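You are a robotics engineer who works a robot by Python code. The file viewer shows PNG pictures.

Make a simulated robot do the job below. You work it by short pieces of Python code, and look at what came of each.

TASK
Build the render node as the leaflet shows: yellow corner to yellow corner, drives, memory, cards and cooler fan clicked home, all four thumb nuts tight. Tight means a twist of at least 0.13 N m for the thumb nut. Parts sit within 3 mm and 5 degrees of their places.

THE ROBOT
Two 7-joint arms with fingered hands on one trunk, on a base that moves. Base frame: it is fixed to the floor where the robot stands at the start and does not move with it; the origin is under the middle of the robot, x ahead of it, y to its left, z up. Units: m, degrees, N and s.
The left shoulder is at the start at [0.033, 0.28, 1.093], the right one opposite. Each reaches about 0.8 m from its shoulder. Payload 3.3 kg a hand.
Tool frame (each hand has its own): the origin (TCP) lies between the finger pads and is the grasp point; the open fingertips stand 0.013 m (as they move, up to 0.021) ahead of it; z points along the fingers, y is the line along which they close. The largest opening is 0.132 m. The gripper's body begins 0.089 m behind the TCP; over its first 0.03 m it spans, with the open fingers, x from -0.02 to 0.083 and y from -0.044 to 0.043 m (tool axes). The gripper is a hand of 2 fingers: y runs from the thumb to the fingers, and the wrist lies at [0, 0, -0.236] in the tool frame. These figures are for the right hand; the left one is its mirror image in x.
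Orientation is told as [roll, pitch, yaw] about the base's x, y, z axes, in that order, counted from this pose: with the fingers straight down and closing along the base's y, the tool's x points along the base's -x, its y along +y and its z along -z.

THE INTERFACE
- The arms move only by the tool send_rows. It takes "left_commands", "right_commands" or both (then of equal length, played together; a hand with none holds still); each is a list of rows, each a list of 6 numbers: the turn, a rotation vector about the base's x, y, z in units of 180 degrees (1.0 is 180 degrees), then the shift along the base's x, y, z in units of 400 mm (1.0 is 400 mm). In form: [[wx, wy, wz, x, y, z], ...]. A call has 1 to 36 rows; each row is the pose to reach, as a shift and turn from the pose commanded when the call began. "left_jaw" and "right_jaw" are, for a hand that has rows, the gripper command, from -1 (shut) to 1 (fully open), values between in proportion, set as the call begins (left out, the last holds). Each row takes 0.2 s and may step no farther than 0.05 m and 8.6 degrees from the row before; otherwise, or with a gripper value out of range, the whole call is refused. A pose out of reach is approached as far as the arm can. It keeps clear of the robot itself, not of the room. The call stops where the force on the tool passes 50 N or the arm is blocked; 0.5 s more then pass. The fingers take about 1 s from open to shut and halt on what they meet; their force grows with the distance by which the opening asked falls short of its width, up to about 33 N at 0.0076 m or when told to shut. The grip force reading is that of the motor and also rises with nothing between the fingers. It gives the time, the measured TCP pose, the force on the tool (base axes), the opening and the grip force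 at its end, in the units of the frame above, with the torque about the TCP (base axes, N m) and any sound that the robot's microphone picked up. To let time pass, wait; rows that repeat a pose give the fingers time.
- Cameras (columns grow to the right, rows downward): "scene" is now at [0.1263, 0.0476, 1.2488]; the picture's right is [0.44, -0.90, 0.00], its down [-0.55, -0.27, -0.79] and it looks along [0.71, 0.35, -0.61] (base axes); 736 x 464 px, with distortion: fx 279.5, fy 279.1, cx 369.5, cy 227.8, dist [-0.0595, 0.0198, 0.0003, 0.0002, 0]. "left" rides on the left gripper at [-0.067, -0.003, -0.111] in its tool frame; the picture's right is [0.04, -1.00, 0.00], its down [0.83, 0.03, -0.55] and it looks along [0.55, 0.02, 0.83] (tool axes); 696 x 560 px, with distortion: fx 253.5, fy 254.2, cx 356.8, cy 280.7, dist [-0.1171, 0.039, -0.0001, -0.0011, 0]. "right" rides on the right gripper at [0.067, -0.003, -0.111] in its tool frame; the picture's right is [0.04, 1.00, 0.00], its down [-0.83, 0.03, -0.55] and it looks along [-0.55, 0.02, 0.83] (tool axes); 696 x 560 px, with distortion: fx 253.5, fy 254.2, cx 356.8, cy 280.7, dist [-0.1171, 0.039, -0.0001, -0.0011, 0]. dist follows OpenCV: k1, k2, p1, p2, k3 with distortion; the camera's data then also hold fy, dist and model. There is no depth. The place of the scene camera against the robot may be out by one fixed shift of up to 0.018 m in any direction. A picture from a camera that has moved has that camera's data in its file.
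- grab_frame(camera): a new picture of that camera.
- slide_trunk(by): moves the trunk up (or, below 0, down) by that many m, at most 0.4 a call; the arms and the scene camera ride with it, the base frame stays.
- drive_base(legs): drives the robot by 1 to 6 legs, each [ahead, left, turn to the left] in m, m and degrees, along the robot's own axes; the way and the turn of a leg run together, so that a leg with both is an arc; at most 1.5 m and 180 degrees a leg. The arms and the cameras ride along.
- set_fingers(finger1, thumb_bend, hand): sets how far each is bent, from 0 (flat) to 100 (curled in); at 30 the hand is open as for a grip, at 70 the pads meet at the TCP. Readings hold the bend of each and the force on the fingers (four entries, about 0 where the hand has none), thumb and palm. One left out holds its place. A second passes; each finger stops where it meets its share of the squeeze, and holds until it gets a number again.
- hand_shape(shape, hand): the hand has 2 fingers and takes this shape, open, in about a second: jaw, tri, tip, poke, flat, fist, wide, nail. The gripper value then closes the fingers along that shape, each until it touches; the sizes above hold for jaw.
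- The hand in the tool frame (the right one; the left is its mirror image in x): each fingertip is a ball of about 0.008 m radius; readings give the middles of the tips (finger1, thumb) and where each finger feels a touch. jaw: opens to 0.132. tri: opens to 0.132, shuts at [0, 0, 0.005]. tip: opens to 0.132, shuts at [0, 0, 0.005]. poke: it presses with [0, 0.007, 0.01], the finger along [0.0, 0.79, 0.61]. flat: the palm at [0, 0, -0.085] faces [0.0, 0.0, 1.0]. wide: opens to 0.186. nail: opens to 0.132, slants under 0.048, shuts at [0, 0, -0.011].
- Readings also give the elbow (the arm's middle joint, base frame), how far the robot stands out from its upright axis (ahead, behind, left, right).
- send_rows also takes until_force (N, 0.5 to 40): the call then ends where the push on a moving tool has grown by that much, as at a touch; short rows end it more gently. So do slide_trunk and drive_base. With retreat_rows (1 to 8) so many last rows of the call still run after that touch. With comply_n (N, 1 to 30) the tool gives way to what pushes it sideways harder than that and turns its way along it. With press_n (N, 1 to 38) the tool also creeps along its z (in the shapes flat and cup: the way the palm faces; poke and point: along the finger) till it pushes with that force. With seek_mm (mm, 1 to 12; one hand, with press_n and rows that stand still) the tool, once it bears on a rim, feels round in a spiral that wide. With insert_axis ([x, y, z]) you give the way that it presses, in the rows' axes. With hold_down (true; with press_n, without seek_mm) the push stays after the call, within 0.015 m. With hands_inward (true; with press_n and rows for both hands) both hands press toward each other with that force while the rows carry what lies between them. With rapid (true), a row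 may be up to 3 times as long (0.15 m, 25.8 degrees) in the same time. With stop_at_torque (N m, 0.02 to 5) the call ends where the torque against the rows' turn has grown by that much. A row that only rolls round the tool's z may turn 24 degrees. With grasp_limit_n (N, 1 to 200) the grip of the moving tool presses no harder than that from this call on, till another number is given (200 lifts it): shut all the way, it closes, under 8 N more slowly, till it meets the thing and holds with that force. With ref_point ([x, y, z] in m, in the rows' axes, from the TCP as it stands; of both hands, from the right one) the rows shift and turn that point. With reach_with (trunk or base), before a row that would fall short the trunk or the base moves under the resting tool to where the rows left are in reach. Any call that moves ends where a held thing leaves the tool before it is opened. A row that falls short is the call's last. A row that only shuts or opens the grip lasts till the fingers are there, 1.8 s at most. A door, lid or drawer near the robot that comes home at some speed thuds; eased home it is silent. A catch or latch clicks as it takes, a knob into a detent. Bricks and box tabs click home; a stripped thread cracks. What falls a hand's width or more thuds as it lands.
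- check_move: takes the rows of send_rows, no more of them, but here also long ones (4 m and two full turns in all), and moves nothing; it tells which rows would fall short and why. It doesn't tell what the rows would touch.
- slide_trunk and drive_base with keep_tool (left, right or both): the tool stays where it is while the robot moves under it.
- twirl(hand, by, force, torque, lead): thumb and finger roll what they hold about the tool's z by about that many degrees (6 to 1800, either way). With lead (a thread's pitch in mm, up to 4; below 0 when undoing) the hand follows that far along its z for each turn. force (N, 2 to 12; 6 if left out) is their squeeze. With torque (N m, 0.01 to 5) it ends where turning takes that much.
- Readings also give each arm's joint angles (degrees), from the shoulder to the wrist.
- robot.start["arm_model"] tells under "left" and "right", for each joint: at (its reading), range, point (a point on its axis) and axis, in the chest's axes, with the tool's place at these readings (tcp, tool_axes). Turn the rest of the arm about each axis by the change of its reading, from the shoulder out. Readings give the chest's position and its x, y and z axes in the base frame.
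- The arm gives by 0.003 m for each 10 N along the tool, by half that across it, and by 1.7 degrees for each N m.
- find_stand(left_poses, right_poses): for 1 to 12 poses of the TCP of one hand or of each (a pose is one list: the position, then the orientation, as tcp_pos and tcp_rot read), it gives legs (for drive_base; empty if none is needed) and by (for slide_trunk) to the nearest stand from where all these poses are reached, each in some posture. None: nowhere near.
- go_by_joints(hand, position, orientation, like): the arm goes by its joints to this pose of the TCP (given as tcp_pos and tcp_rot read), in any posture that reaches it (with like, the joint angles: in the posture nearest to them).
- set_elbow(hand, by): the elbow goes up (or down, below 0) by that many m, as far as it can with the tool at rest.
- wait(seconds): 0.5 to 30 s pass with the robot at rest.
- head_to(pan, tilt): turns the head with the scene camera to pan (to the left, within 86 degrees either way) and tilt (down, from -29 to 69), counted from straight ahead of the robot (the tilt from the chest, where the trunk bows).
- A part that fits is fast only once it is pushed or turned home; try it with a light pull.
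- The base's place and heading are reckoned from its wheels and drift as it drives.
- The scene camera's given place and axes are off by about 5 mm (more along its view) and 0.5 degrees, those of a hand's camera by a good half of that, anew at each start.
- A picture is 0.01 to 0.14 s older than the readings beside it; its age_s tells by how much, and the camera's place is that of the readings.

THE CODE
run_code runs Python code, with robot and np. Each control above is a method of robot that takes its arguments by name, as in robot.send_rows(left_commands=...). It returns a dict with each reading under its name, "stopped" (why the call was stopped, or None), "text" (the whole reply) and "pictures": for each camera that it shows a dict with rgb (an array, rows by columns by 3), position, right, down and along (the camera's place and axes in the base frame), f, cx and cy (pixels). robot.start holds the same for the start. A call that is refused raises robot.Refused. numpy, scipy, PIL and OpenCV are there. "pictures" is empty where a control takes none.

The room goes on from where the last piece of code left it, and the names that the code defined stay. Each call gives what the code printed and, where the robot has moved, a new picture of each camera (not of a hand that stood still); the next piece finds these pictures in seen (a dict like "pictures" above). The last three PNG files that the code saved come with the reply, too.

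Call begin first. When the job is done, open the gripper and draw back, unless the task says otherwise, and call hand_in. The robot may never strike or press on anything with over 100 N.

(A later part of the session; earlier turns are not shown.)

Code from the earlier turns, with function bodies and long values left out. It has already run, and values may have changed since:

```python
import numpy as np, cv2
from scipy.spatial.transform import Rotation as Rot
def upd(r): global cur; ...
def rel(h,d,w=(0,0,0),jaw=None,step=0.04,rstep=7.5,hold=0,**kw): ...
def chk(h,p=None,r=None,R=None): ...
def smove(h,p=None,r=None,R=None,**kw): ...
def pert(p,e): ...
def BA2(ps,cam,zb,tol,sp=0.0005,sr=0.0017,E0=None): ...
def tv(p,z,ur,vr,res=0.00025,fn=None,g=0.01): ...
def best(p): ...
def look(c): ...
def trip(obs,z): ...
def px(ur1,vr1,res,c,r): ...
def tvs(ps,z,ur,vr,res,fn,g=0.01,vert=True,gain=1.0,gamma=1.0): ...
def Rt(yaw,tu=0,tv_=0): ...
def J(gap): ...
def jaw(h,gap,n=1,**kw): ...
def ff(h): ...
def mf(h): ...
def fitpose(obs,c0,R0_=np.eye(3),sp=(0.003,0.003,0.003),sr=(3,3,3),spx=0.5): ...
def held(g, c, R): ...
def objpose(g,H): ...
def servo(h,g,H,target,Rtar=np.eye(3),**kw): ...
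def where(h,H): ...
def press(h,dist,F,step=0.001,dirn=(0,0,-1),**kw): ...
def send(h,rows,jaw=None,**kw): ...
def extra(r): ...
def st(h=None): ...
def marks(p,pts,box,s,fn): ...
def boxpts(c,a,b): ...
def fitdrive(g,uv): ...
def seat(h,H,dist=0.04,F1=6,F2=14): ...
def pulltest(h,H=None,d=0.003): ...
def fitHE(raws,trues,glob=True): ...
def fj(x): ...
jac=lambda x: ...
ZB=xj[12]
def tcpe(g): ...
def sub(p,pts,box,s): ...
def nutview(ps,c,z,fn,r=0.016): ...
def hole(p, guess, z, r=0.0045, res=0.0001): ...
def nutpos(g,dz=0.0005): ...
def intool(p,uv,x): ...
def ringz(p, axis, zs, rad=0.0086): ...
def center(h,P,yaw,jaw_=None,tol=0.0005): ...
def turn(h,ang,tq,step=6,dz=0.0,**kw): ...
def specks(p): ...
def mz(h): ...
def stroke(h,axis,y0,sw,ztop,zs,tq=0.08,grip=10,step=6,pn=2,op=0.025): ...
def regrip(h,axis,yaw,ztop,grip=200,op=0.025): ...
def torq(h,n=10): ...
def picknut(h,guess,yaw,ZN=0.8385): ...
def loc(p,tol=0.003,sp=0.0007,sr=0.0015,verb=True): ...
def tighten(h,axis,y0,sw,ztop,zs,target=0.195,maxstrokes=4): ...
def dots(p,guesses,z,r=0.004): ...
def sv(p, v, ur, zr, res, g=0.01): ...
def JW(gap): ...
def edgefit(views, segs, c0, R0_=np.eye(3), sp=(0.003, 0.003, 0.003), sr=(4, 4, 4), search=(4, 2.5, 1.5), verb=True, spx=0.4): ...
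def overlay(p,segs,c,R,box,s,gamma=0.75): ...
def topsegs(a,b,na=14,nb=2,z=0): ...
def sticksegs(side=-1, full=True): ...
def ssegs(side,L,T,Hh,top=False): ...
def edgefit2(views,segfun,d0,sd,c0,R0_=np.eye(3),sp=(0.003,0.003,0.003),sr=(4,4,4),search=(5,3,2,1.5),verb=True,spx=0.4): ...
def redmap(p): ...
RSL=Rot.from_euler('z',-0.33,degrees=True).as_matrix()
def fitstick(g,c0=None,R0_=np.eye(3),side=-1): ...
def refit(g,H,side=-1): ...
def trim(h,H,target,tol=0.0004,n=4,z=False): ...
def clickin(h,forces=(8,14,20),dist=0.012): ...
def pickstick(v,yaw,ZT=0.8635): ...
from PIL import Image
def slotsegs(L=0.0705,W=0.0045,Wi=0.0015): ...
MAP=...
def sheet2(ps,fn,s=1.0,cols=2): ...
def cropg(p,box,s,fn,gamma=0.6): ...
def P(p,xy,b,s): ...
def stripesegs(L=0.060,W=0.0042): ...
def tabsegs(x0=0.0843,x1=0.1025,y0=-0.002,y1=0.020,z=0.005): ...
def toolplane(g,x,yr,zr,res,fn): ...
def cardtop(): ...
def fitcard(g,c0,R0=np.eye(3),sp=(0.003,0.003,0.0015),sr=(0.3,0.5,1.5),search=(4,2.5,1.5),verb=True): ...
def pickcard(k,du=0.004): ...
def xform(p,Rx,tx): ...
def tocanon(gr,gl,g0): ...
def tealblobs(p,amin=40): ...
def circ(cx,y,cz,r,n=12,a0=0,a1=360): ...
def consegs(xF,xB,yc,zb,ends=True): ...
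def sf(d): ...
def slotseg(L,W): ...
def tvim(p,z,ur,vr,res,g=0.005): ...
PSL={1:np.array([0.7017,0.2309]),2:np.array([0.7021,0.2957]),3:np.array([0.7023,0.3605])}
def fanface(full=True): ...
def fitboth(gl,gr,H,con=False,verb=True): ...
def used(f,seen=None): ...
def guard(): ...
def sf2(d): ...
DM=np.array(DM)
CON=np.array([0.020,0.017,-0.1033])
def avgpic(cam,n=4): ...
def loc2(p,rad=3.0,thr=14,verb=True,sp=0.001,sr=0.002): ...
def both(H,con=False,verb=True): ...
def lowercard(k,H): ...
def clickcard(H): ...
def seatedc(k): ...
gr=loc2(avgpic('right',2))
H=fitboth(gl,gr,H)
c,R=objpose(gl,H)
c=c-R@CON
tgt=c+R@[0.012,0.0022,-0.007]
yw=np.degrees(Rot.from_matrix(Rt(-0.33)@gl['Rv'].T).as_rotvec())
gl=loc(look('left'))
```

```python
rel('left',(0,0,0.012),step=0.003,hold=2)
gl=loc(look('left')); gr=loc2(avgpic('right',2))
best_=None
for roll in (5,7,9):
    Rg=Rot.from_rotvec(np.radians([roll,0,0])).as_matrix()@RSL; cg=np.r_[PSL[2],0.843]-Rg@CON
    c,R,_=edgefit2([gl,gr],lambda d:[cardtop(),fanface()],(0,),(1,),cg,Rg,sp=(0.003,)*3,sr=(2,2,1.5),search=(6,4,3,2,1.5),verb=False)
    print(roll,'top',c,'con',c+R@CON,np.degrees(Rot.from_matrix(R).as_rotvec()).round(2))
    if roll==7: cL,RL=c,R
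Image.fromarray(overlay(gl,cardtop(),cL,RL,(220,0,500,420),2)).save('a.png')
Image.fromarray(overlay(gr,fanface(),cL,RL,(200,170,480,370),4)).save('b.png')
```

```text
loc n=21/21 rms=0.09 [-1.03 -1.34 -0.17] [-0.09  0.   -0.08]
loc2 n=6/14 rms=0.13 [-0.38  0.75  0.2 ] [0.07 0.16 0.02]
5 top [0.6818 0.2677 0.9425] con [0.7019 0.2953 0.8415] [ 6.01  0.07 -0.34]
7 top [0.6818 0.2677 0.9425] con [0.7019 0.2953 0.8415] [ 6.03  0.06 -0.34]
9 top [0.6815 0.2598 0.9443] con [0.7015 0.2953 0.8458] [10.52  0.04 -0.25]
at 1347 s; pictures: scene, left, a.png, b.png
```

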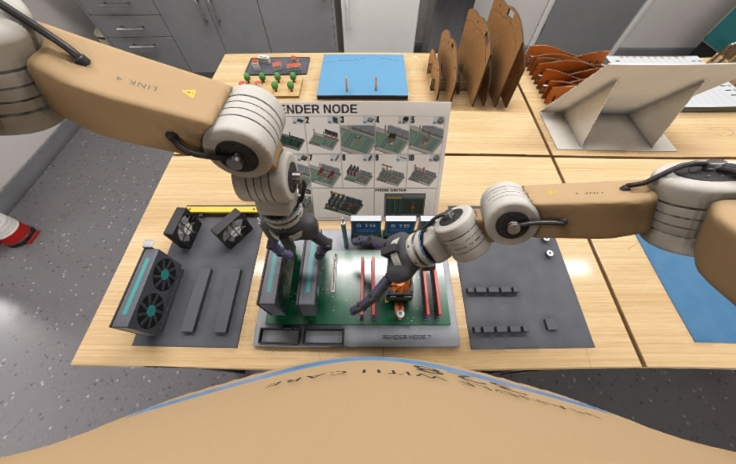

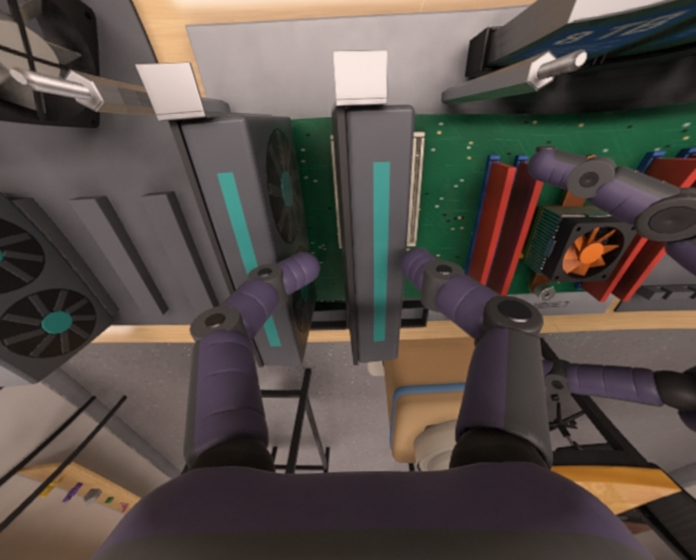

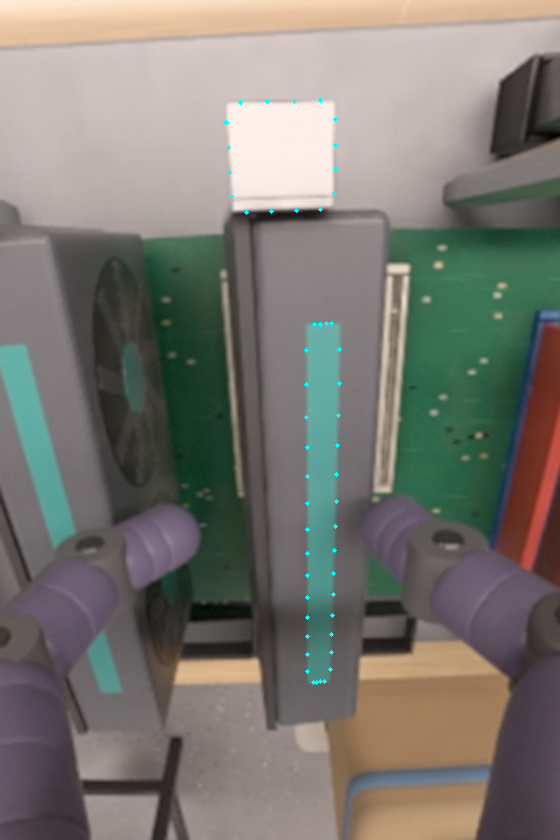

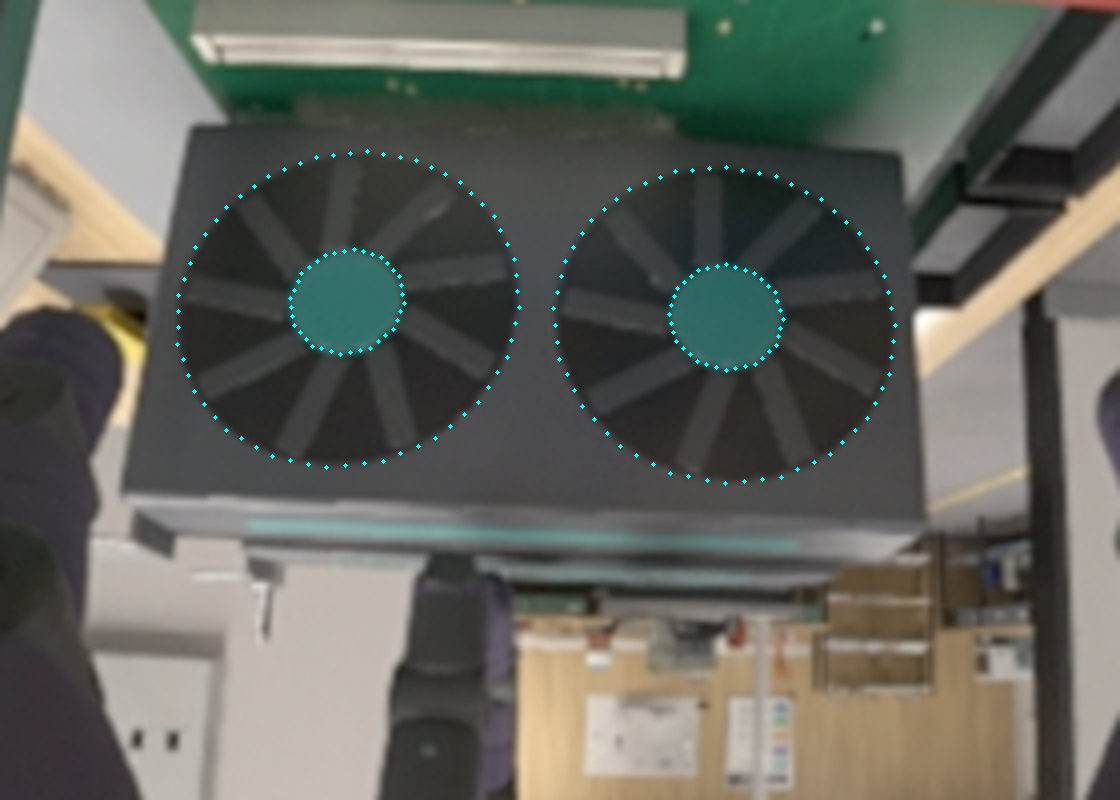

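```python
tgt=cL+RL@[0.012,0.0022,-0.007]; Rh=Rot.from_rotvec(np.radians([6.0,0,0])).as_matrix()@Rt(-0.33)
w=np.degrees(Rot.from_matrix(Rh@gl['Rv'].T).as_rotvec())
rel('left',tgt+RL@[0,0,0.026]-gl['tcpv'],w,step=0.004,rstep=2,hold=2,jaw=J(0.046))
gl=loc(look('left')); print('err',((tgt-gl['tcpv'])*1000).round(1))
r=rel('left',tgt-gl['tcpv'],step=0.003,hold=2,until_force=3); gl=loc(look('left')); print('err',((tgt-gl['tcpv'])*1000).round(1)); st('left')
assert not r['stopped']
send('left',[[0]*6]*5,jaw=J(0.024),grasp_limit_n=30); st('left')
gl=loc(look('left')); H=held(gl,cL+RL@CON,RL); gl,gr,H=both(H)
```

```text
loc n=17/17 rms=0.08 [-0.42 -0.37 -0.42] [ 0.02  0.05 -0.07]
err [ -0.6   2.9 -26. ]
loc n=18/18 rms=0.11 [-1.3  -0.77 -0.42] [ 0.07 -0.01 -0.14]
err [ 0.2  0.4 -0.1]
left p [0.6961 0.27   0.9362] rpy [ 5.7  0.2 -0.2] F [-0.2  0.5 -0.5] M [ 0.    0.   -0.03] gap 0.0445 g 0.0 q [92, 1, -121, 95, -65, 0, -87]
left p [0.6948 0.2714 0.9353] rpy [ 5.9  0.2 -0.2] F [-0.1  0.3  0.2] M [ 0.05  0.   -0.02] gap 0.0321 g 30.3 q [92, 1, -121, 95, -65, 0, -87]
loc n=18/18 rms=0.11 [-1.13 -0.35  0.48] [ 0.    0.05 -0.13]
loc2 n=6/14 rms=0.16 [-0.28  0.7   0.13] [0.09 0.17 0.04]
both: con [0.7017 0.295  0.8414] rot [ 5.53  0.21 -0.29]  held [0.7018 0.2953 0.8416] [ 6.06  0.07 -0.33]
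at 1353 s; pictures: scene, left
```

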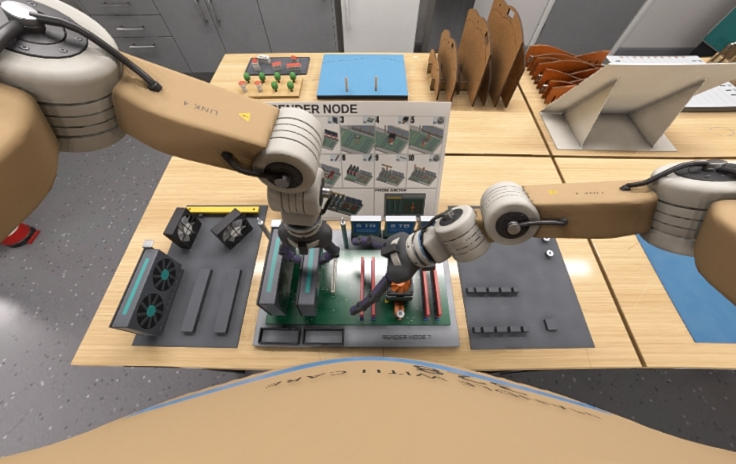

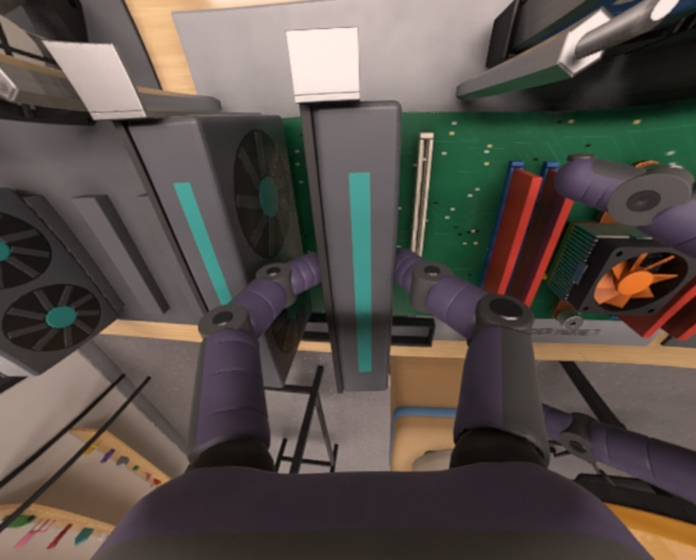

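```python
servo('left',gl,H,np.r_[0.7020,0.2955,0.8432],RSL,step=0.002,rstep=1.0,hold=2,until_force=8); st('left')
gl,gr,H=both(H)
```

```text
obj at [0.7017 0.295  0.8414] rot err [-5.53 -0.19 -0.04] move [-0.   9.7  3.7]
left p [0.6946 0.2813 0.9372] rpy [ 0.2 -0.1 -0.3] F [-0.8 -0.7 -3.9] M [-0.02 -0.   -0.01] gap 0.0321 g 30.2 q [92, 9, -120, 101, -61, -4, -90]
loc2 n=6/12 rms=0.21 [-0.34  0.85  0.23] [ 0.03  0.17 -0.  ]
both: con [0.7019 0.2949 0.8424] rot [-0.82 -0.15 -0.31]  held [0.7019 0.2959 0.8427] [-0.18 -0.1  -0.33]
at 1355 s; pictures: scene, left
```

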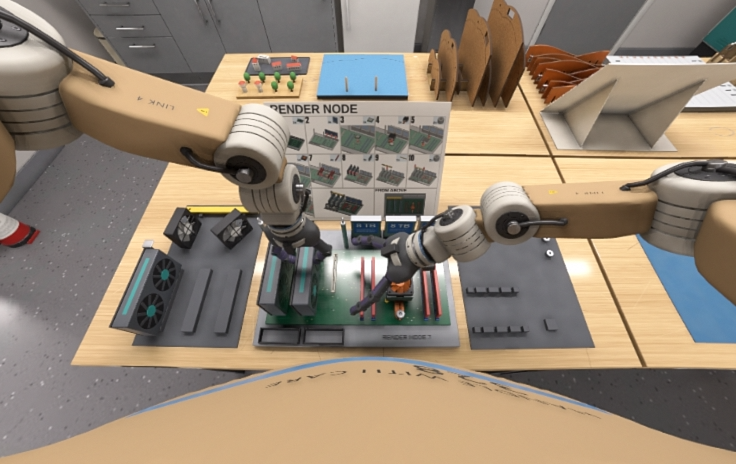

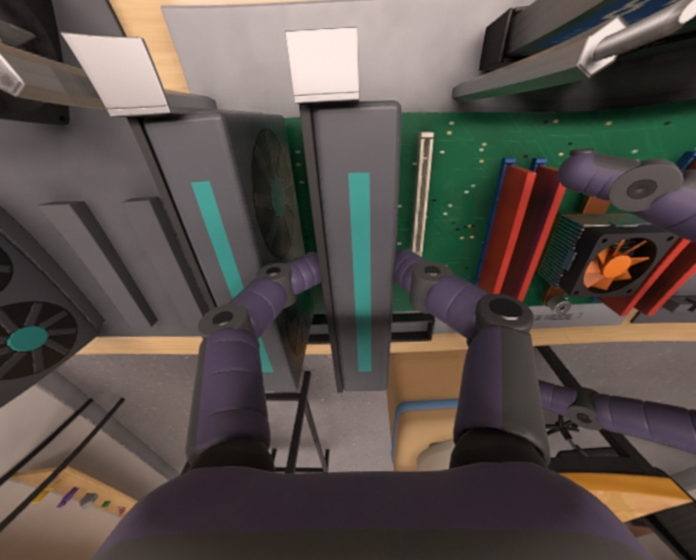

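```python
ok=clickin('left',forces=(9,13,17,21)); print('click',ok); st('left'); gl,gr,H=both(H)
if ok:
    send('left',[[0]*6]*4,jaw=J(0.040)); st('left')
    upd(robot.wait(seconds=1.0)); gl,gr,H2=both(H)
```

```text
STOPPED stopped in row 11 (left hand): the force on the tool changed by as much as was asked; the commanded pose now l
  > heard: snap
click True
left p [0.6952 0.281  0.9368] rpy [ 0.3 -0.1 -0.3] F [-0.5 -1.5  2.3] M [0.03 0.02 0.  ] gap 0.0323 g 30.0 q [92, 9, -120, 101, -61, -4, -90]
loc2 n=6/13 rms=0.16 [-0.4   0.91  0.38] [ 0.    0.19 -0.02]
both: con [0.7014 0.2943 0.8418] rot [-0.72  0.23 -0.33]  held [0.7019 0.2942 0.8413] [-0.73 -0.11 -0.33]
left p [0.6952 0.2808 0.9366] rpy [ 0.3 -0.1 -0.3] F [-1.3 -2.3  1.6] M [0.1  0.03 0.04] gap 0.0385 g 0.1 q [92, 9, -120, 101, -61, -4, -90]
loc2 n=5/11 rms=0.24 [-0.39  0.81  0.59] [ 0.03  0.16 -0.06]
both: con [0.7014 0.2948 0.8417] rot [-0.44  0.23 -0.31]  held [0.7015 0.2937 0.8413] [-0.62  0.22 -0.27]
at 1360 s; pictures: scene, left
```

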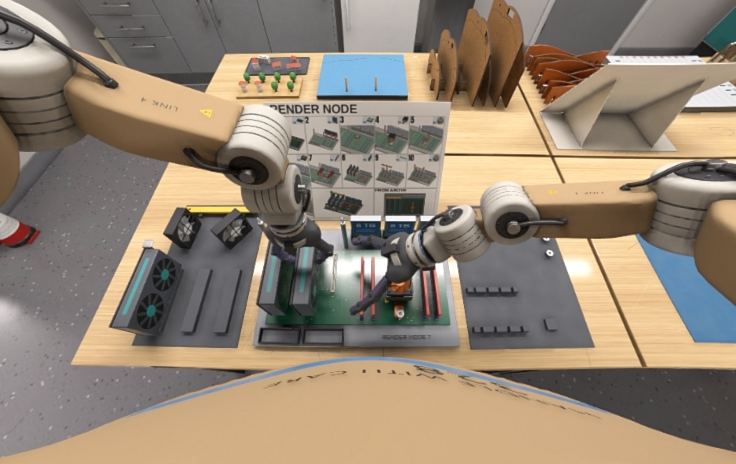

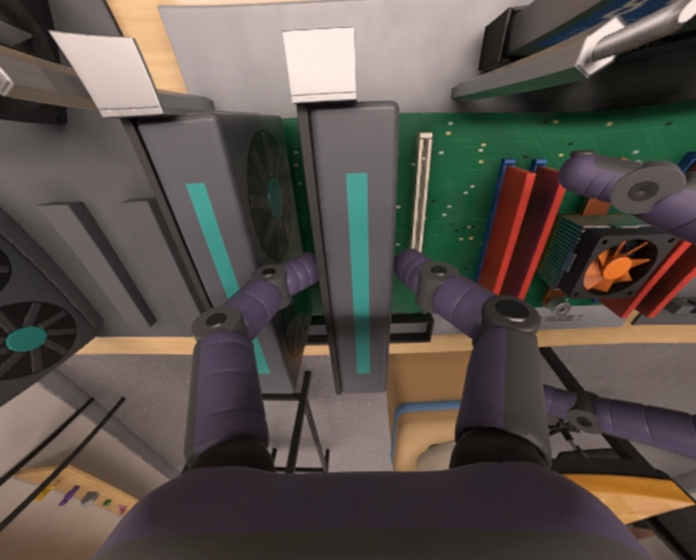

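```python
rel('left',(0,0,0.02),step=0.004); rel('left',(0,0,0.05),step=0.015,hold=2); st('left')
gl=loc(look('left'))
for k in (3,2): fitcard(gl,seatedc(k),RSL,sr=(0.01,0.3,0.5)); print('  nominal',seatedc(k))
smove('right',(0.665,0.115,0.945),R=Rt(90,45),step=0.02)
smove('left',(0.65,0.50,1.02),R=Rt(-0.3),jaw=J(0.054),step=0.03)
print(chk('left',(0.64,0.632,0.924),None,Rt(-0.3)))
smove('left',(0.64,0.632,0.985),R=Rt(-0.3),step=0.025,hold=3); st('left')
g,c,R,e=pickcard(3,du=0.001)
```

```text
left p [0.6946 0.2799 1.0065] rpy [ 0.4 -0.1 -0.3] F [ 0.8 -0.4 -1. ] M [ 0.01  0.02 -0.02] gap 0.039 g 0.1 q [101, 11, -114, 108, -66, 3, -85]
loc n=22/23 rms=0.08 [-0.57 -0.08  0.15] [-0.07  0.02 -0.04]
fit c [0.6819 0.3443 0.945 ] rot [-0.    0.34 -0.17] dims [0.] res [{0: -0.1, 1: -0.1, 2: -0.1, 3: -0.0, 4: 0.5, 5: 0.0, 6: -0.1, 7: 0.1}]
  nominal [0.6822 0.3436 0.9455]
fit c [0.6817 0.2787 0.9449] rot [-0.    0.69 -0.29] dims [0.] res [{0: 0.0, 1: -0.0, 2: -0.1, 3: 0.1, 4: 0.3, 5: -0.3, 6: 0.0, 7: -0.1}]
  nominal [0.682  0.2788 0.9455]
every row is in reach
left fingertips at the last pose, as now bent (base frame): [[0.404, 0.832, 0.918], [0.425, 0.765, 0.919]]
left p [0.6417 0.6304 0.9858] rpy [-0.  -0.1 -0.4] F [-0.2 -0.9  0. ] M [-0.03 -0.01  0.  ] gap 0.053 g 0.0 q [110, 77, -129, 111, -70, -3, -148]
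fit c [0.6404 0.6295 0.931 ] rot [-0.03  0.11 -0.27] dims [0.] res [{0: -0.0, 1: 0.1, 2: 0.2, 3: -0.0, 4: 0.1, 5: -0.0, 6: -0.1, 7: 0.1}]
fit c [0.6394 0.63   0.931 ] rot [-0.12  0.33 -0.29] dims [0.] res [{0: -0.1, 1: -0.0, 2: 0.3, 3: -0.0, 4: 0.1, 5: -0.0, 6: -0.3, 7: 0.2}]
fit c [0.6393 0.63   0.9308] rot [-0.19 -0.02 -0.31] dims [0.] res [{0: -0.2, 1: 0.1, 3: 0.1, 4: 0.1, 5: 0.1, 6: 0.0}]
err [-1.4 -0.2 -0.5] -0.39276360307173425
left p [0.6419 0.6317 0.9243] rpy [ 0.   0.1 -0.5] F [-1.  -0.1  0.1] M [ 0.01 -0.03  0.02] gap 0.053 g 0.1 q [96, 73, -129, 104, -57, -6, -152]
at 1374 s; pictures: scene, right, left
```

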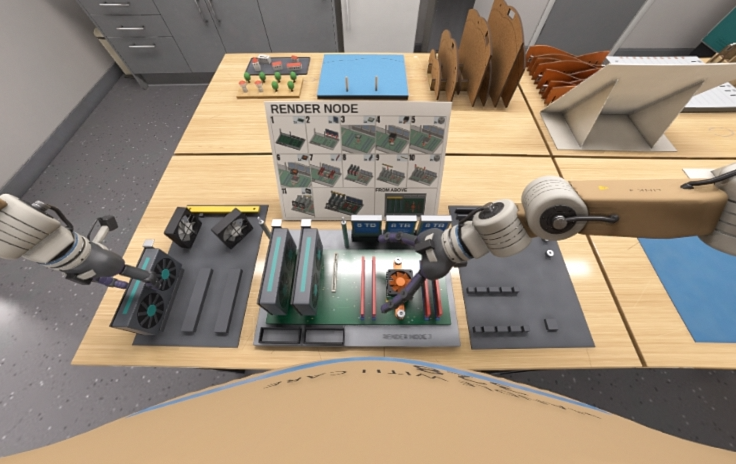

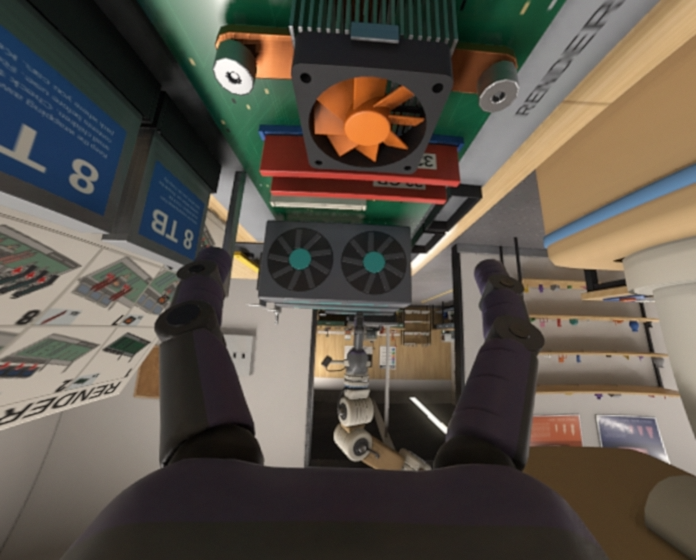

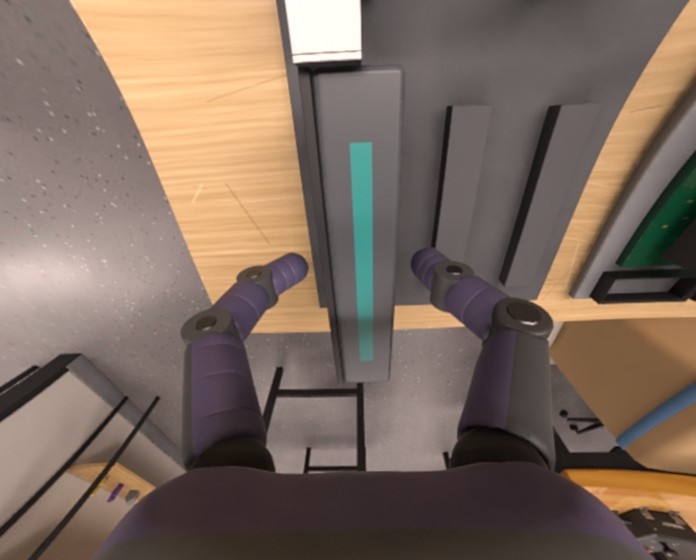

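```python
rel('left',(-0.001,0,0.0015),hold=2)
g=look('left'); c,R=fitcard(g,c,R); print('err',((c+R@[0,0.0025,-0.0055]-tcpe(g))*1000).round(1)); Hs=held(g,c,RSL)
send('left',[[0]*6]*4,jaw=J(0.042))
send('left',[[0]*6]*5,jaw=J(0.023),grasp_limit_n=30); st('left')
g=look('left'); c,R=objpose(g,Hs); c1,R1=fitcard(g,c,R,sr=(0.01,1,1)); print('shift in hand',((c1-c)*1000).round(1))
rel('left',(0,0,0.012),step=0.002,hold=2); print(mf('left'))
rel('left',(0,0,0.13),step=0.015); st('left')
smove('left',(0.645,0.215,1.075),R=Rt(-0.3),step=0.02,hold=2); st('left')
gl=loc(look('left')); gra=avgpic('right',3); gr=loc2(gra)
c2,R2,_=edgefit2([gr],lambda d:[fanface()],(0,),(1,),seatedc(2),RSL,sp=(0.003,)*3,sr=(0.01,0.5,0.01),verb=False); print('card2 seen off by',((c2-seatedc(2))*1000).round(1),np.degrees(Rot.from_matrix(R2@RSL.T).as_rotvec()).round(2))
c,R=objpose(gl,Hs); H=held(gl,c+R@CON,R); H=fitboth(gl,gr,H,True)
c,R=objpose(gl,H)
Image.fromarray(overlay(gr,fanface()+consegs(*DM[:4]),c-R@CON,R,(220,300,500,480),4)).save('a.png')
Image.fromarray(sub(gr,np.c_[MAP,np.full(len(MAP),ZB)],(150,0,560,250),3)).save('b.png')
```

```text
fit c [0.6394 0.6304 0.9302] rot [-0.27 -0.08 -0.33] dims [0.] res [{0: -0.1, 1: 0.1, 3: 0.0, 4: 0.2, 5: 0.0, 6: 0.1}]
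err [-1.4 -0.2 -0.5]
left p [0.6416 0.6319 0.9242] rpy [ 0.   0.1 -0.5] F [-0.4  1.  -0.4] M [-0.01  0.   -0.04] gap 0.0308 g 29.9 q [96, 73, -129, 105, -57, -6, -152]
fit c [0.6402 0.6319 0.9283] rot [ 0.    2.63 -0.3 ] dims [0.] res [{0: 0.0, 1: -0.2, 2: -0.1, 3: -0.0, 4: 0.2, 6: 0.2}]
shift in hand [ 0.8  1.4 -1.3]
[ 0.0504  0.4463 -3.86  ]
left p [0.6404 0.633  1.0684] rpy [ 0.   0.  -0.5] F [ 0.1 -0.8 -3.8] M [-0.02 -0.02  0.  ] gap 0.0306 g 30.3 q [134, 78, -135, 116, -85, 7, -146]
left p [0.6464 0.2152 1.0733] rpy [ 0.1  0.1 -0.5] F [-0.3  0.8 -4.7] M [-0.04  0.01  0.01] gap 0.0306 g 30.8 q [114, 0, -109, 115, -63, 14, -67]
loc: few specks
loc2 n=6/20 rms=0.10 [-0.34  0.44  0.06] [0.06 0.06 0.11]
card2 seen off by [-1.2 -0.5  0.1] [ 0.   -0.11 -0.  ]
both: con [0.664  0.2262 0.977 ] rot [-1.83  0.14 -0.44]  held [0.6647 0.2284 0.9756] [ 0.08  0.06 -0.32]
at 1387 s; pictures: scene, left, a.png, b.png
```

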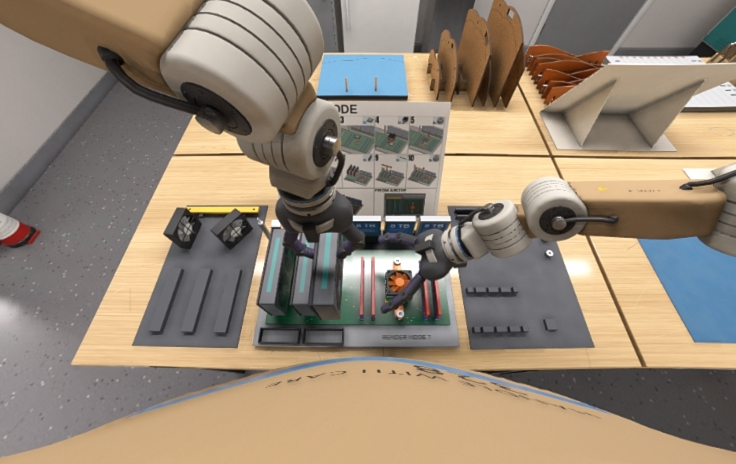

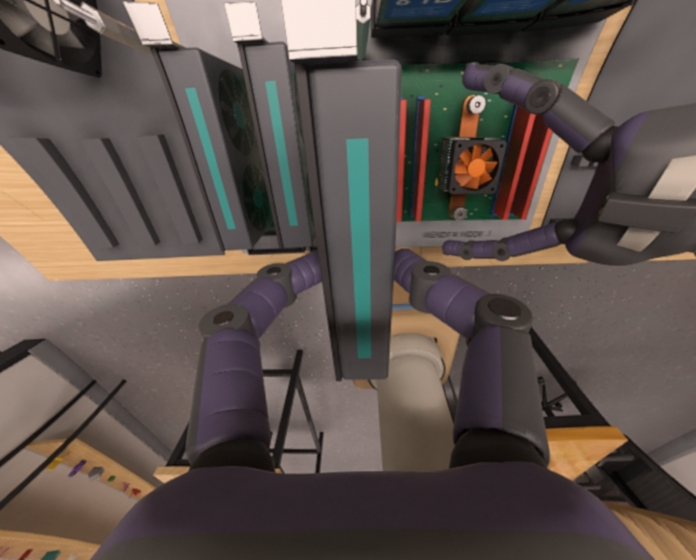

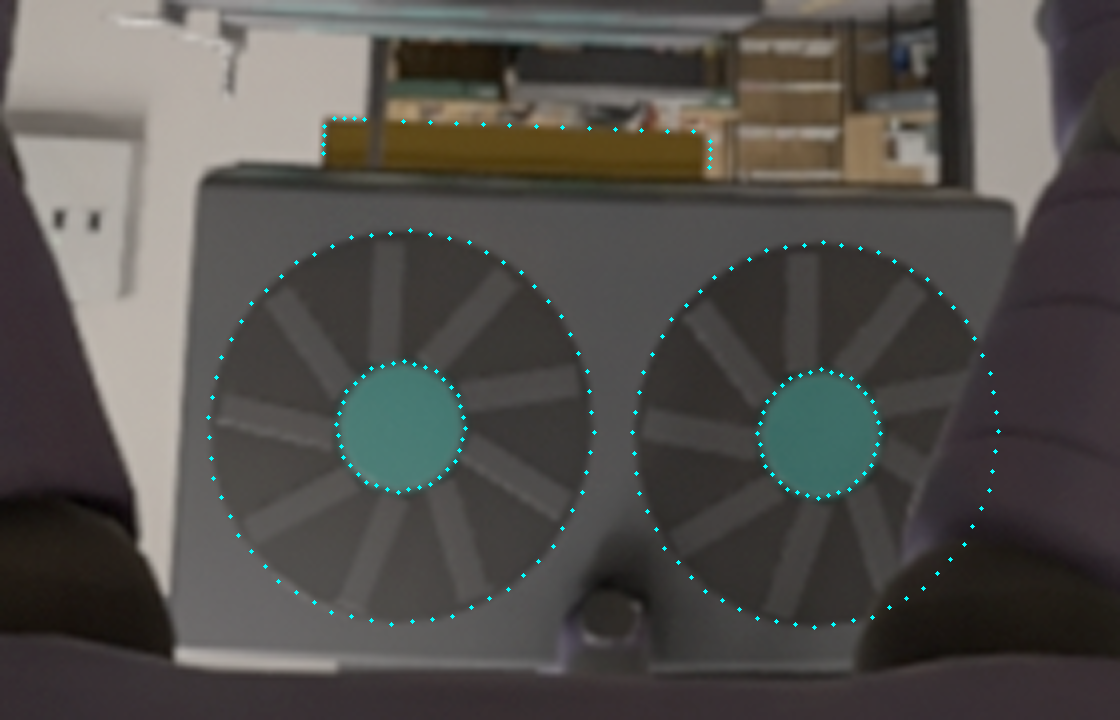

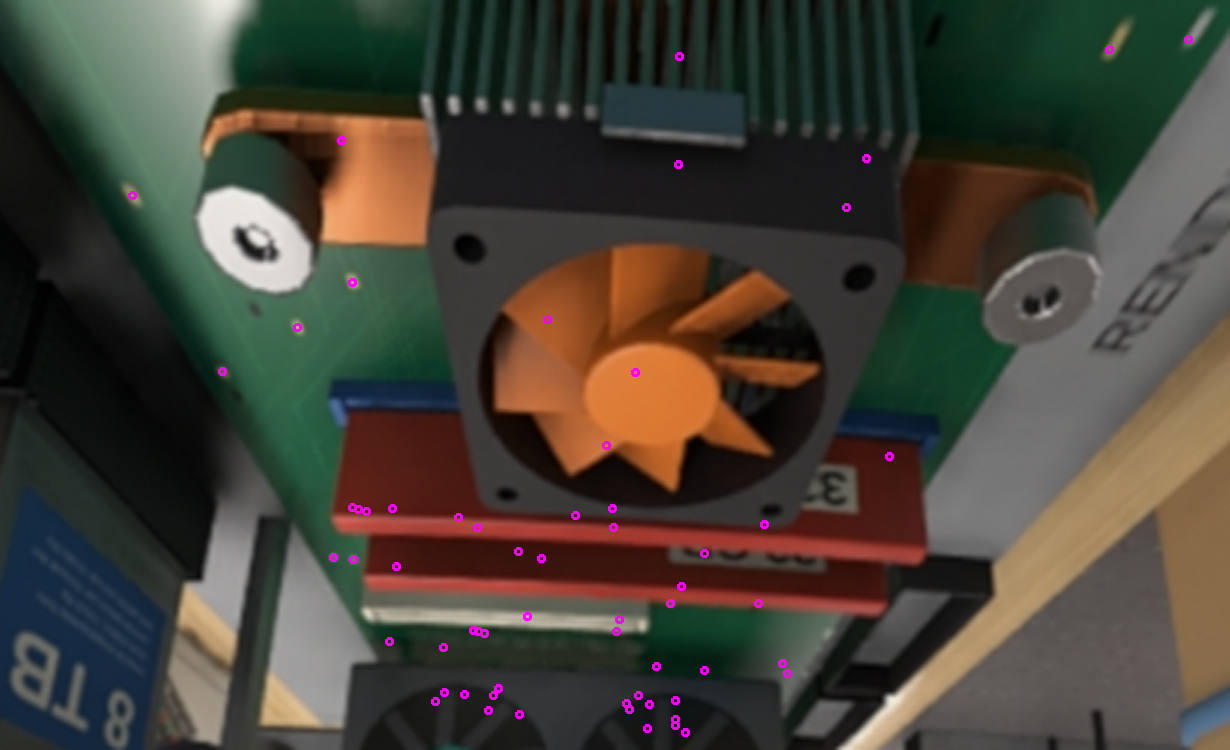

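```python
def both(H,con=False,verb=True,off=(0.0008,0.0005,0)):
    gl=loc2(avgpic('left',2),verb=verb); gr=pert(loc2(avgpic('right',2),verb=verb),np.r_[off,0,0,0]); return gl,gr,fitboth(gl,gr,H,con,verb)
k=1
servo('left',gl,H,np.r_[PSL[k]+[-0.016,0],0.93],RSL,step=0.012,hold=2,until_force=4)
gl=loc2(look('left'))
servo('left',gl,H,np.r_[PSL[k]+[-0.012,0],0.89],RSL,step=0.008,hold=2,until_force=3)
gl,gr,H=both(H)
servo('left',gl,H,np.r_[PSL[k]+[-0.004,0],0.868],RSL,step=0.005,hold=2,until_force=3)
gl,gr,H=both(H); st('left')
c,R=objpose(gl,H)
Image.fromarray(overlay(gr,fanface()+consegs(*DM[:4]),c-R@CON,R,(200,170,480,380),4)).save('a.png')
Image.fromarray(sub(gl,np.c_[MAP,np.full(len(MAP),ZB)],(250,0,650,300),3)).save('b.png')
```

```text
obj at [0.664  0.2262 0.977 ] rot err [ 1.83 -0.15  0.11] move [ 21.5   1.6 -47.5]
loc2 n=11/23 rms=0.17 [-0.32 -0.65 -0.45] [-0.09  0.02 -0.15]
obj at [0.684  0.232  0.9299] rot err [ 0.21 -0.19  0.27] move [  5.4  -1.6 -40. ]
loc2 n=9/18 rms=0.20 [-1.08 -0.91  0.46] [-0.04  0.05 -0.13]
loc2 n=6/21 rms=0.10 [-0.29  0.44  0.18] [0.01 0.08 0.13]
both: con [0.6916 0.2311 0.8893] rot [ 0.63 -0.2   0.17]  held [0.6894 0.2301 0.8897] [ 0.07 -0.19  0.05]
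obj at [0.6916 0.2311 0.8893] rot err [-0.63  0.2  -0.5 ] move [  6.3   1.  -21. ]
loc2 n=11/20 rms=0.15 [-1.11 -0.76 -0.61] [ 0.07  0.01 -0.17]
loc2 n=6/27 rms=0.10 [-0.25  0.43  0.09] [0.02 0.07 0.13]
both: con [0.6983 0.2317 0.8684] rot [ 0.32 -0.07 -0.52]  held [0.6983 0.2314 0.8687] [ 0.17 -0.07 -0.51]
left p [0.6798 0.216  0.9653] rpy [ 1.3 -0.2 -0.4] F [-0.5 -0.  -3.4] M [ 0.02 -0.01  0.  ] gap 0.0306 g 29.7 q [100, -6, -123, 99, -57, 5, -78]
at 1393 s; pictures: scene, left, a.png, b.png
```

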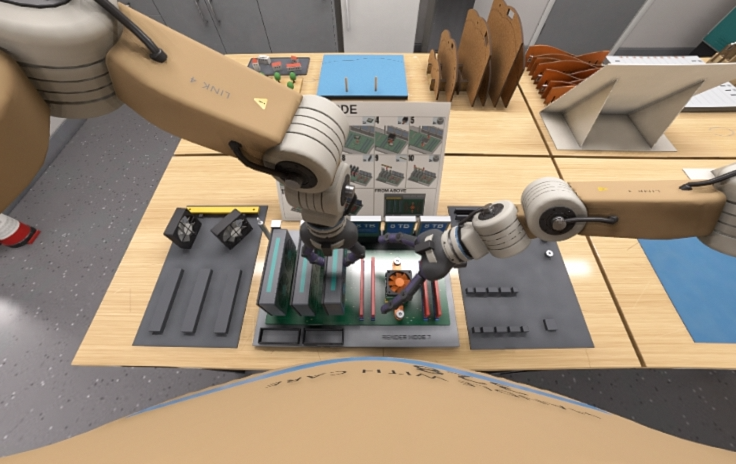

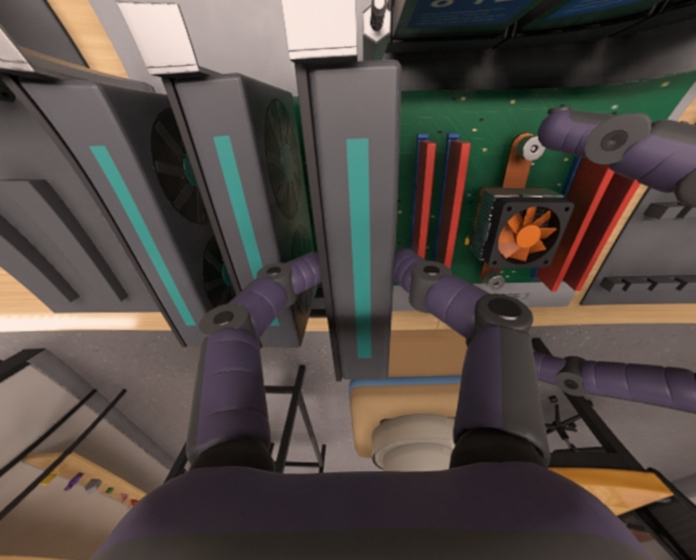

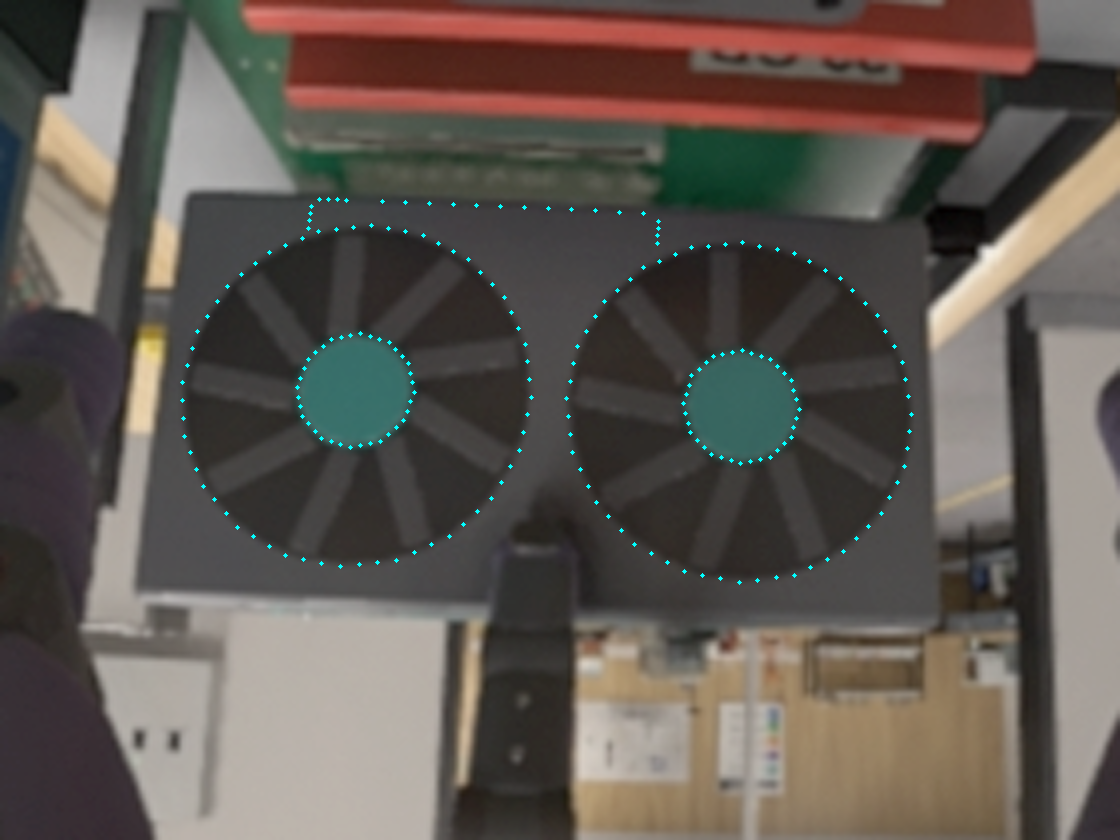

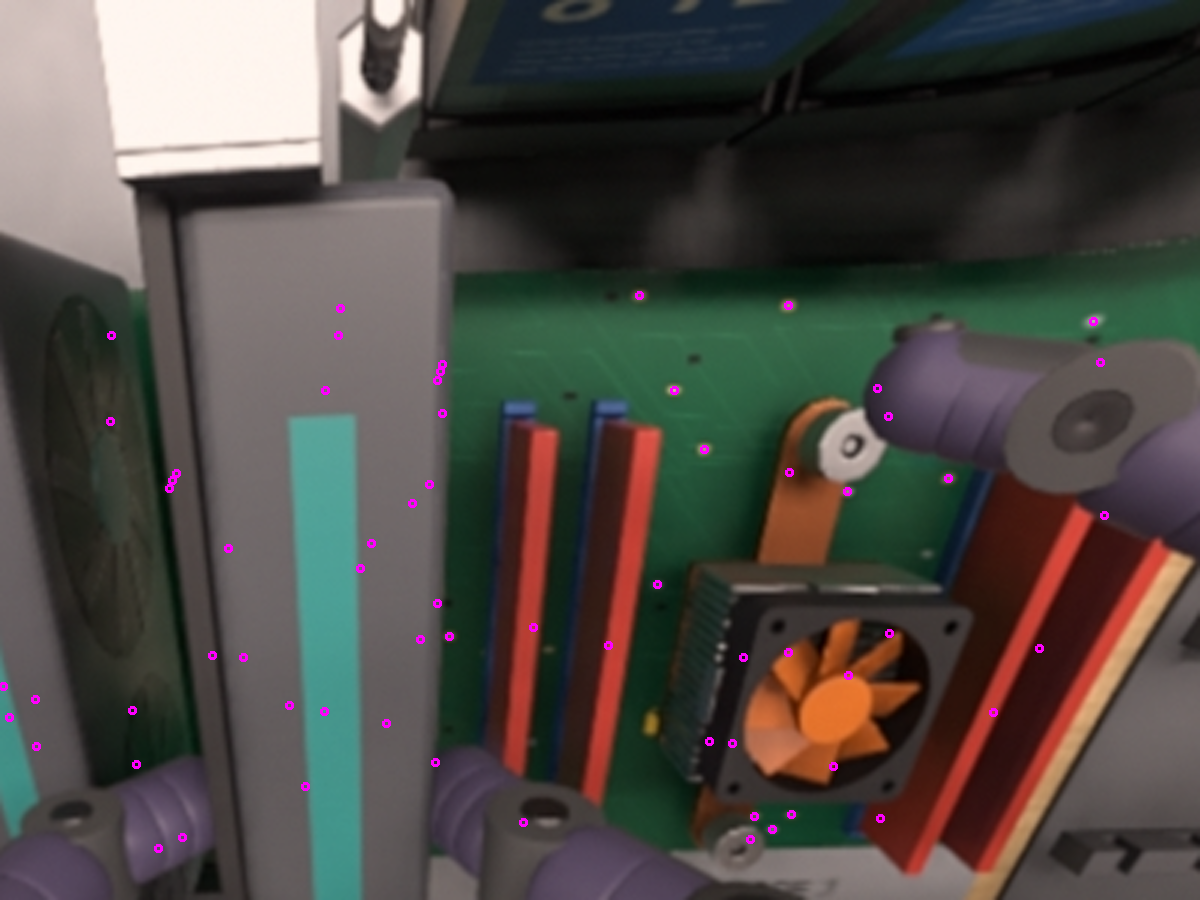

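```python
servo('left',gl,H,np.r_[PSL[k],0.857],RSL,step=0.003,hold=2,until_force=3)
gl,gr,H=lowercard(1,H)
```

```text
obj at [0.6983 0.2317 0.8684] rot err [-0.32  0.07  0.19] move [  3.6  -0.3 -11.3]
con [0.701  0.2312 0.8566] [ 0.69  0.5  -0.15]
con [0.7016 0.2312 0.8569] [ 0.73  0.19 -0.2 ]
STOPPED stopped in row 26 (left hand): the force on the tool changed by as much as was asked; the commanded pose now l
left p [0.6823 0.2155 0.9391] rpy [ 1.2  0.1 -0.2] F [ 0.8 -0.1 -5. ] M [-0.02 -0.   -0.03] gap 0.0313 g 29.9 q [96, -7, -125, 94, -55, 3, -80]
loc2 n=13/26 rms=0.22 [-0.48 -0.27 -0.77] [-0.01  0.01 -0.12]
loc2 n=4/17 rms=0.07 [-0.4   0.76  0.02] [-0.01  0.07  0.03]
both: con [0.702  0.2307 0.8418] rot [ 0.54  0.11 -0.24]  held [0.7018 0.231  0.842 ] [ 0.68  0.18 -0.18]
at 1401 s; pictures: scene, left
```

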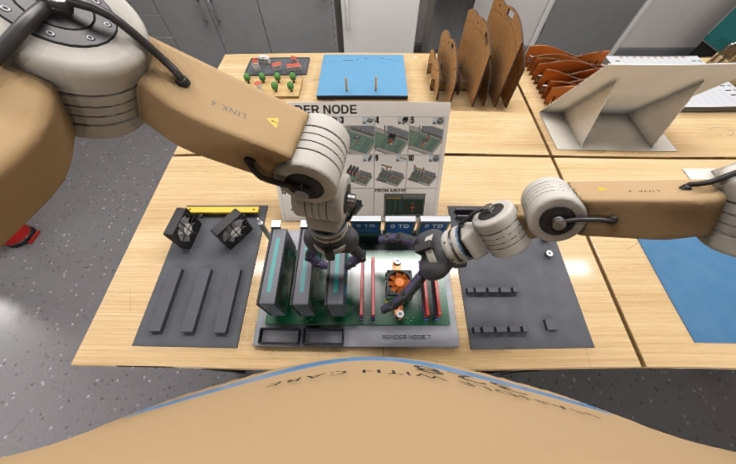

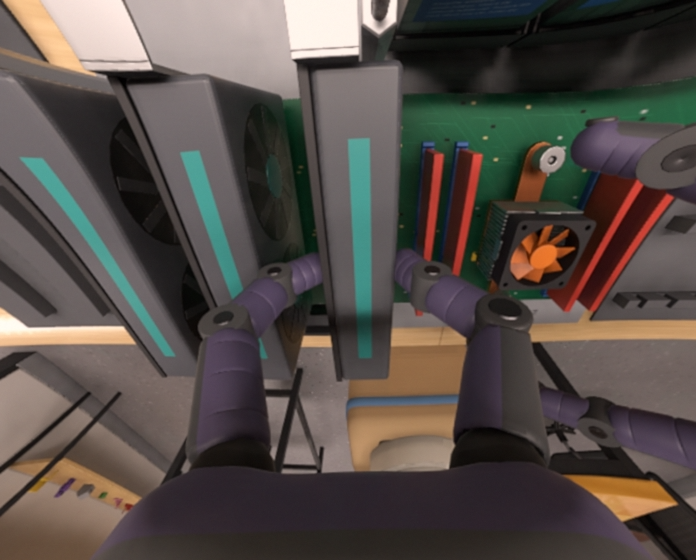

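```python
ok=clickin('left',forces=(9,13,17,21)); print('click',ok); st('left')
if ok:
    send('left',[[0]*6]*4,jaw=J(0.038)); st('left')
    rel('left',(0,0,0.02),step=0.004); rel('left',(0,0,0.05),step=0.015,hold=2); st('left')
    gl=loc2(avgpic('left',2))
    for k in (3,2,1): fitcard(gl,seatedc(k),RSL,sr=(0.01,0.3,0.5)); print('  nominal',seatedc(k))
```

```text
STOPPED stopped in row 6 (left hand): the force on the tool changed by as much as was asked; the commanded pose now li
  > heard: snap
click True
left p [0.6825 0.2159 0.9396] rpy [ 1.1  0.1 -0.2] F [-0.6  2.  -1.6] M [-0.13  0.01  0.  ] gap 0.0312 g 30.0 q [96, -6, -125, 94, -55, 3, -80]
left p [0.6828 0.216  0.9396] rpy [ 1.3  0.1 -0.1] F [-0.1 -0.8  1. ] M [-0.02 -0.02 -0.02] gap 0.038 g 0.1 q [96, -7, -125, 94, -55, 3, -80]
left p [0.6848 0.2143 1.0071] rpy [ 1.3  0.  -0.1] F [-0.3 -0.4 -0.4] M [ 0.01  0.01 -0.01] gap 0.039 g 0.0 q [105, -4, -118, 101, -60, 9, -77]
loc2 n=19/32 rms=0.24 [-1.36  0.36  0.86] [-0.03  0.04 -0.1 ]
fit c [0.6821 0.3445 0.9455] rot [ 0.    0.09 -0.19] dims [0.] res [{0: 0.0, 1: -0.1, 2: -0.1, 3: 0.0, 4: -0.1, 5: 0.2, 6: -0.2, 7: 0.3}]
  nominal [0.6822 0.3436 0.9455]
fit c [0.6818 0.28   0.9435] rot [-0.   -0.03 -0.29] dims [0.] res [{0: -0.0, 1: -0.1, 2: 0.4, 3: -0.2, 4: 0.5, 5: -0.1, 6: -0.3, 7: 0.1}]
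  nominal [0.682  0.2788 0.9455]
fit c [0.6815 0.2138 0.945 ] rot [-0.    0.58 -0.2 ] dims [0.] res [{0: -0.0, 1: -0.0, 2: 0.1, 3: 0.1, 4: 0.4, 5: -0.2, 6: -0.2, 7: 0.1}]
  nominal [0.6816 0.214  0.9455]
at 1407 s; pictures: scene, left
```

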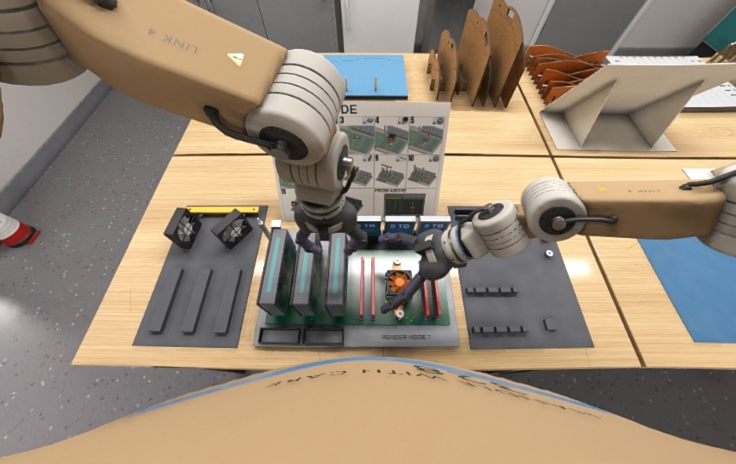

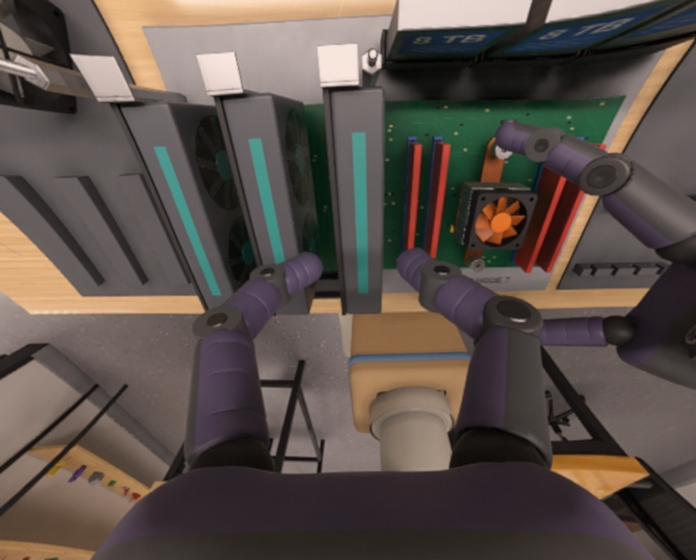

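```python
smove('right',(0.655,0.03,0.99),R=Rt(90,20),step=0.025)
smove('right',(0.64,-0.12,0.99),R=Rt(90),step=0.03)
BV=[gl]
for p,R_ in [((0.71,0.30,1.02),Rt(0)),((0.73,0.40,1.02),Rt(0)),((0.79,0.50,1.00),Rt(0)),((0.80,0.60,0.98),Rt(0)),((0.82,0.56,0.98),Rt(60))]:
    try:
        smove('left',p,R=R_,step=0.03,hold=3); st('left'); BV.append(look('left'))
    except Exception as e: print(p,str(e)[:300])
sheet2(BV[1:5],'a.png')
```

```text
left p [0.708  0.3025 1.0219] rpy [ 0.   0.1 -0.2] F [-0.1 -1.1 -0.7] M [-0.02 -0.    0.  ] gap 0.039 g 0.1 q [109, 13, -122, 109, -58, 8, -87]
left p [0.73   0.3985 1.0191] rpy [ 0.   0.1 -0.2] F [-0.2 -0.3 -0.5] M [-0.01 -0.01 -0.03] gap 0.039 g 0.1 q [110, 29, -128, 110, -58, 8, -103]
left p [0.7904 0.5008 1.0001] rpy [-0.1 -0.3  0.2] F [-0.1  0.1  0.2] M [0.03 0.01 0.02] gap 0.039 g 0.0 q [103, 38, -126, 87, -63, 11, -131]
left p [0.7999 0.5977 0.9819] rpy [-0.3 -0.2  0.1] F [-0.2  0.1 -0.1] M [-0.   -0.01 -0.01] gap 0.039 g 0.1 q [100, 44, -129, 71, -61, 16, -151]
left p [0.82   0.5614 0.9775] rpy [ 0.2  0.4 60. ] F [-0.4 -0.3 -0.3] M [ 0.01 -0.   -0.02] gap 0.039 g 0.1 q [92, 39, -114, 63, -70, 12, -94]
at 1420 s; pictures: scene, right, left, a.png
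```

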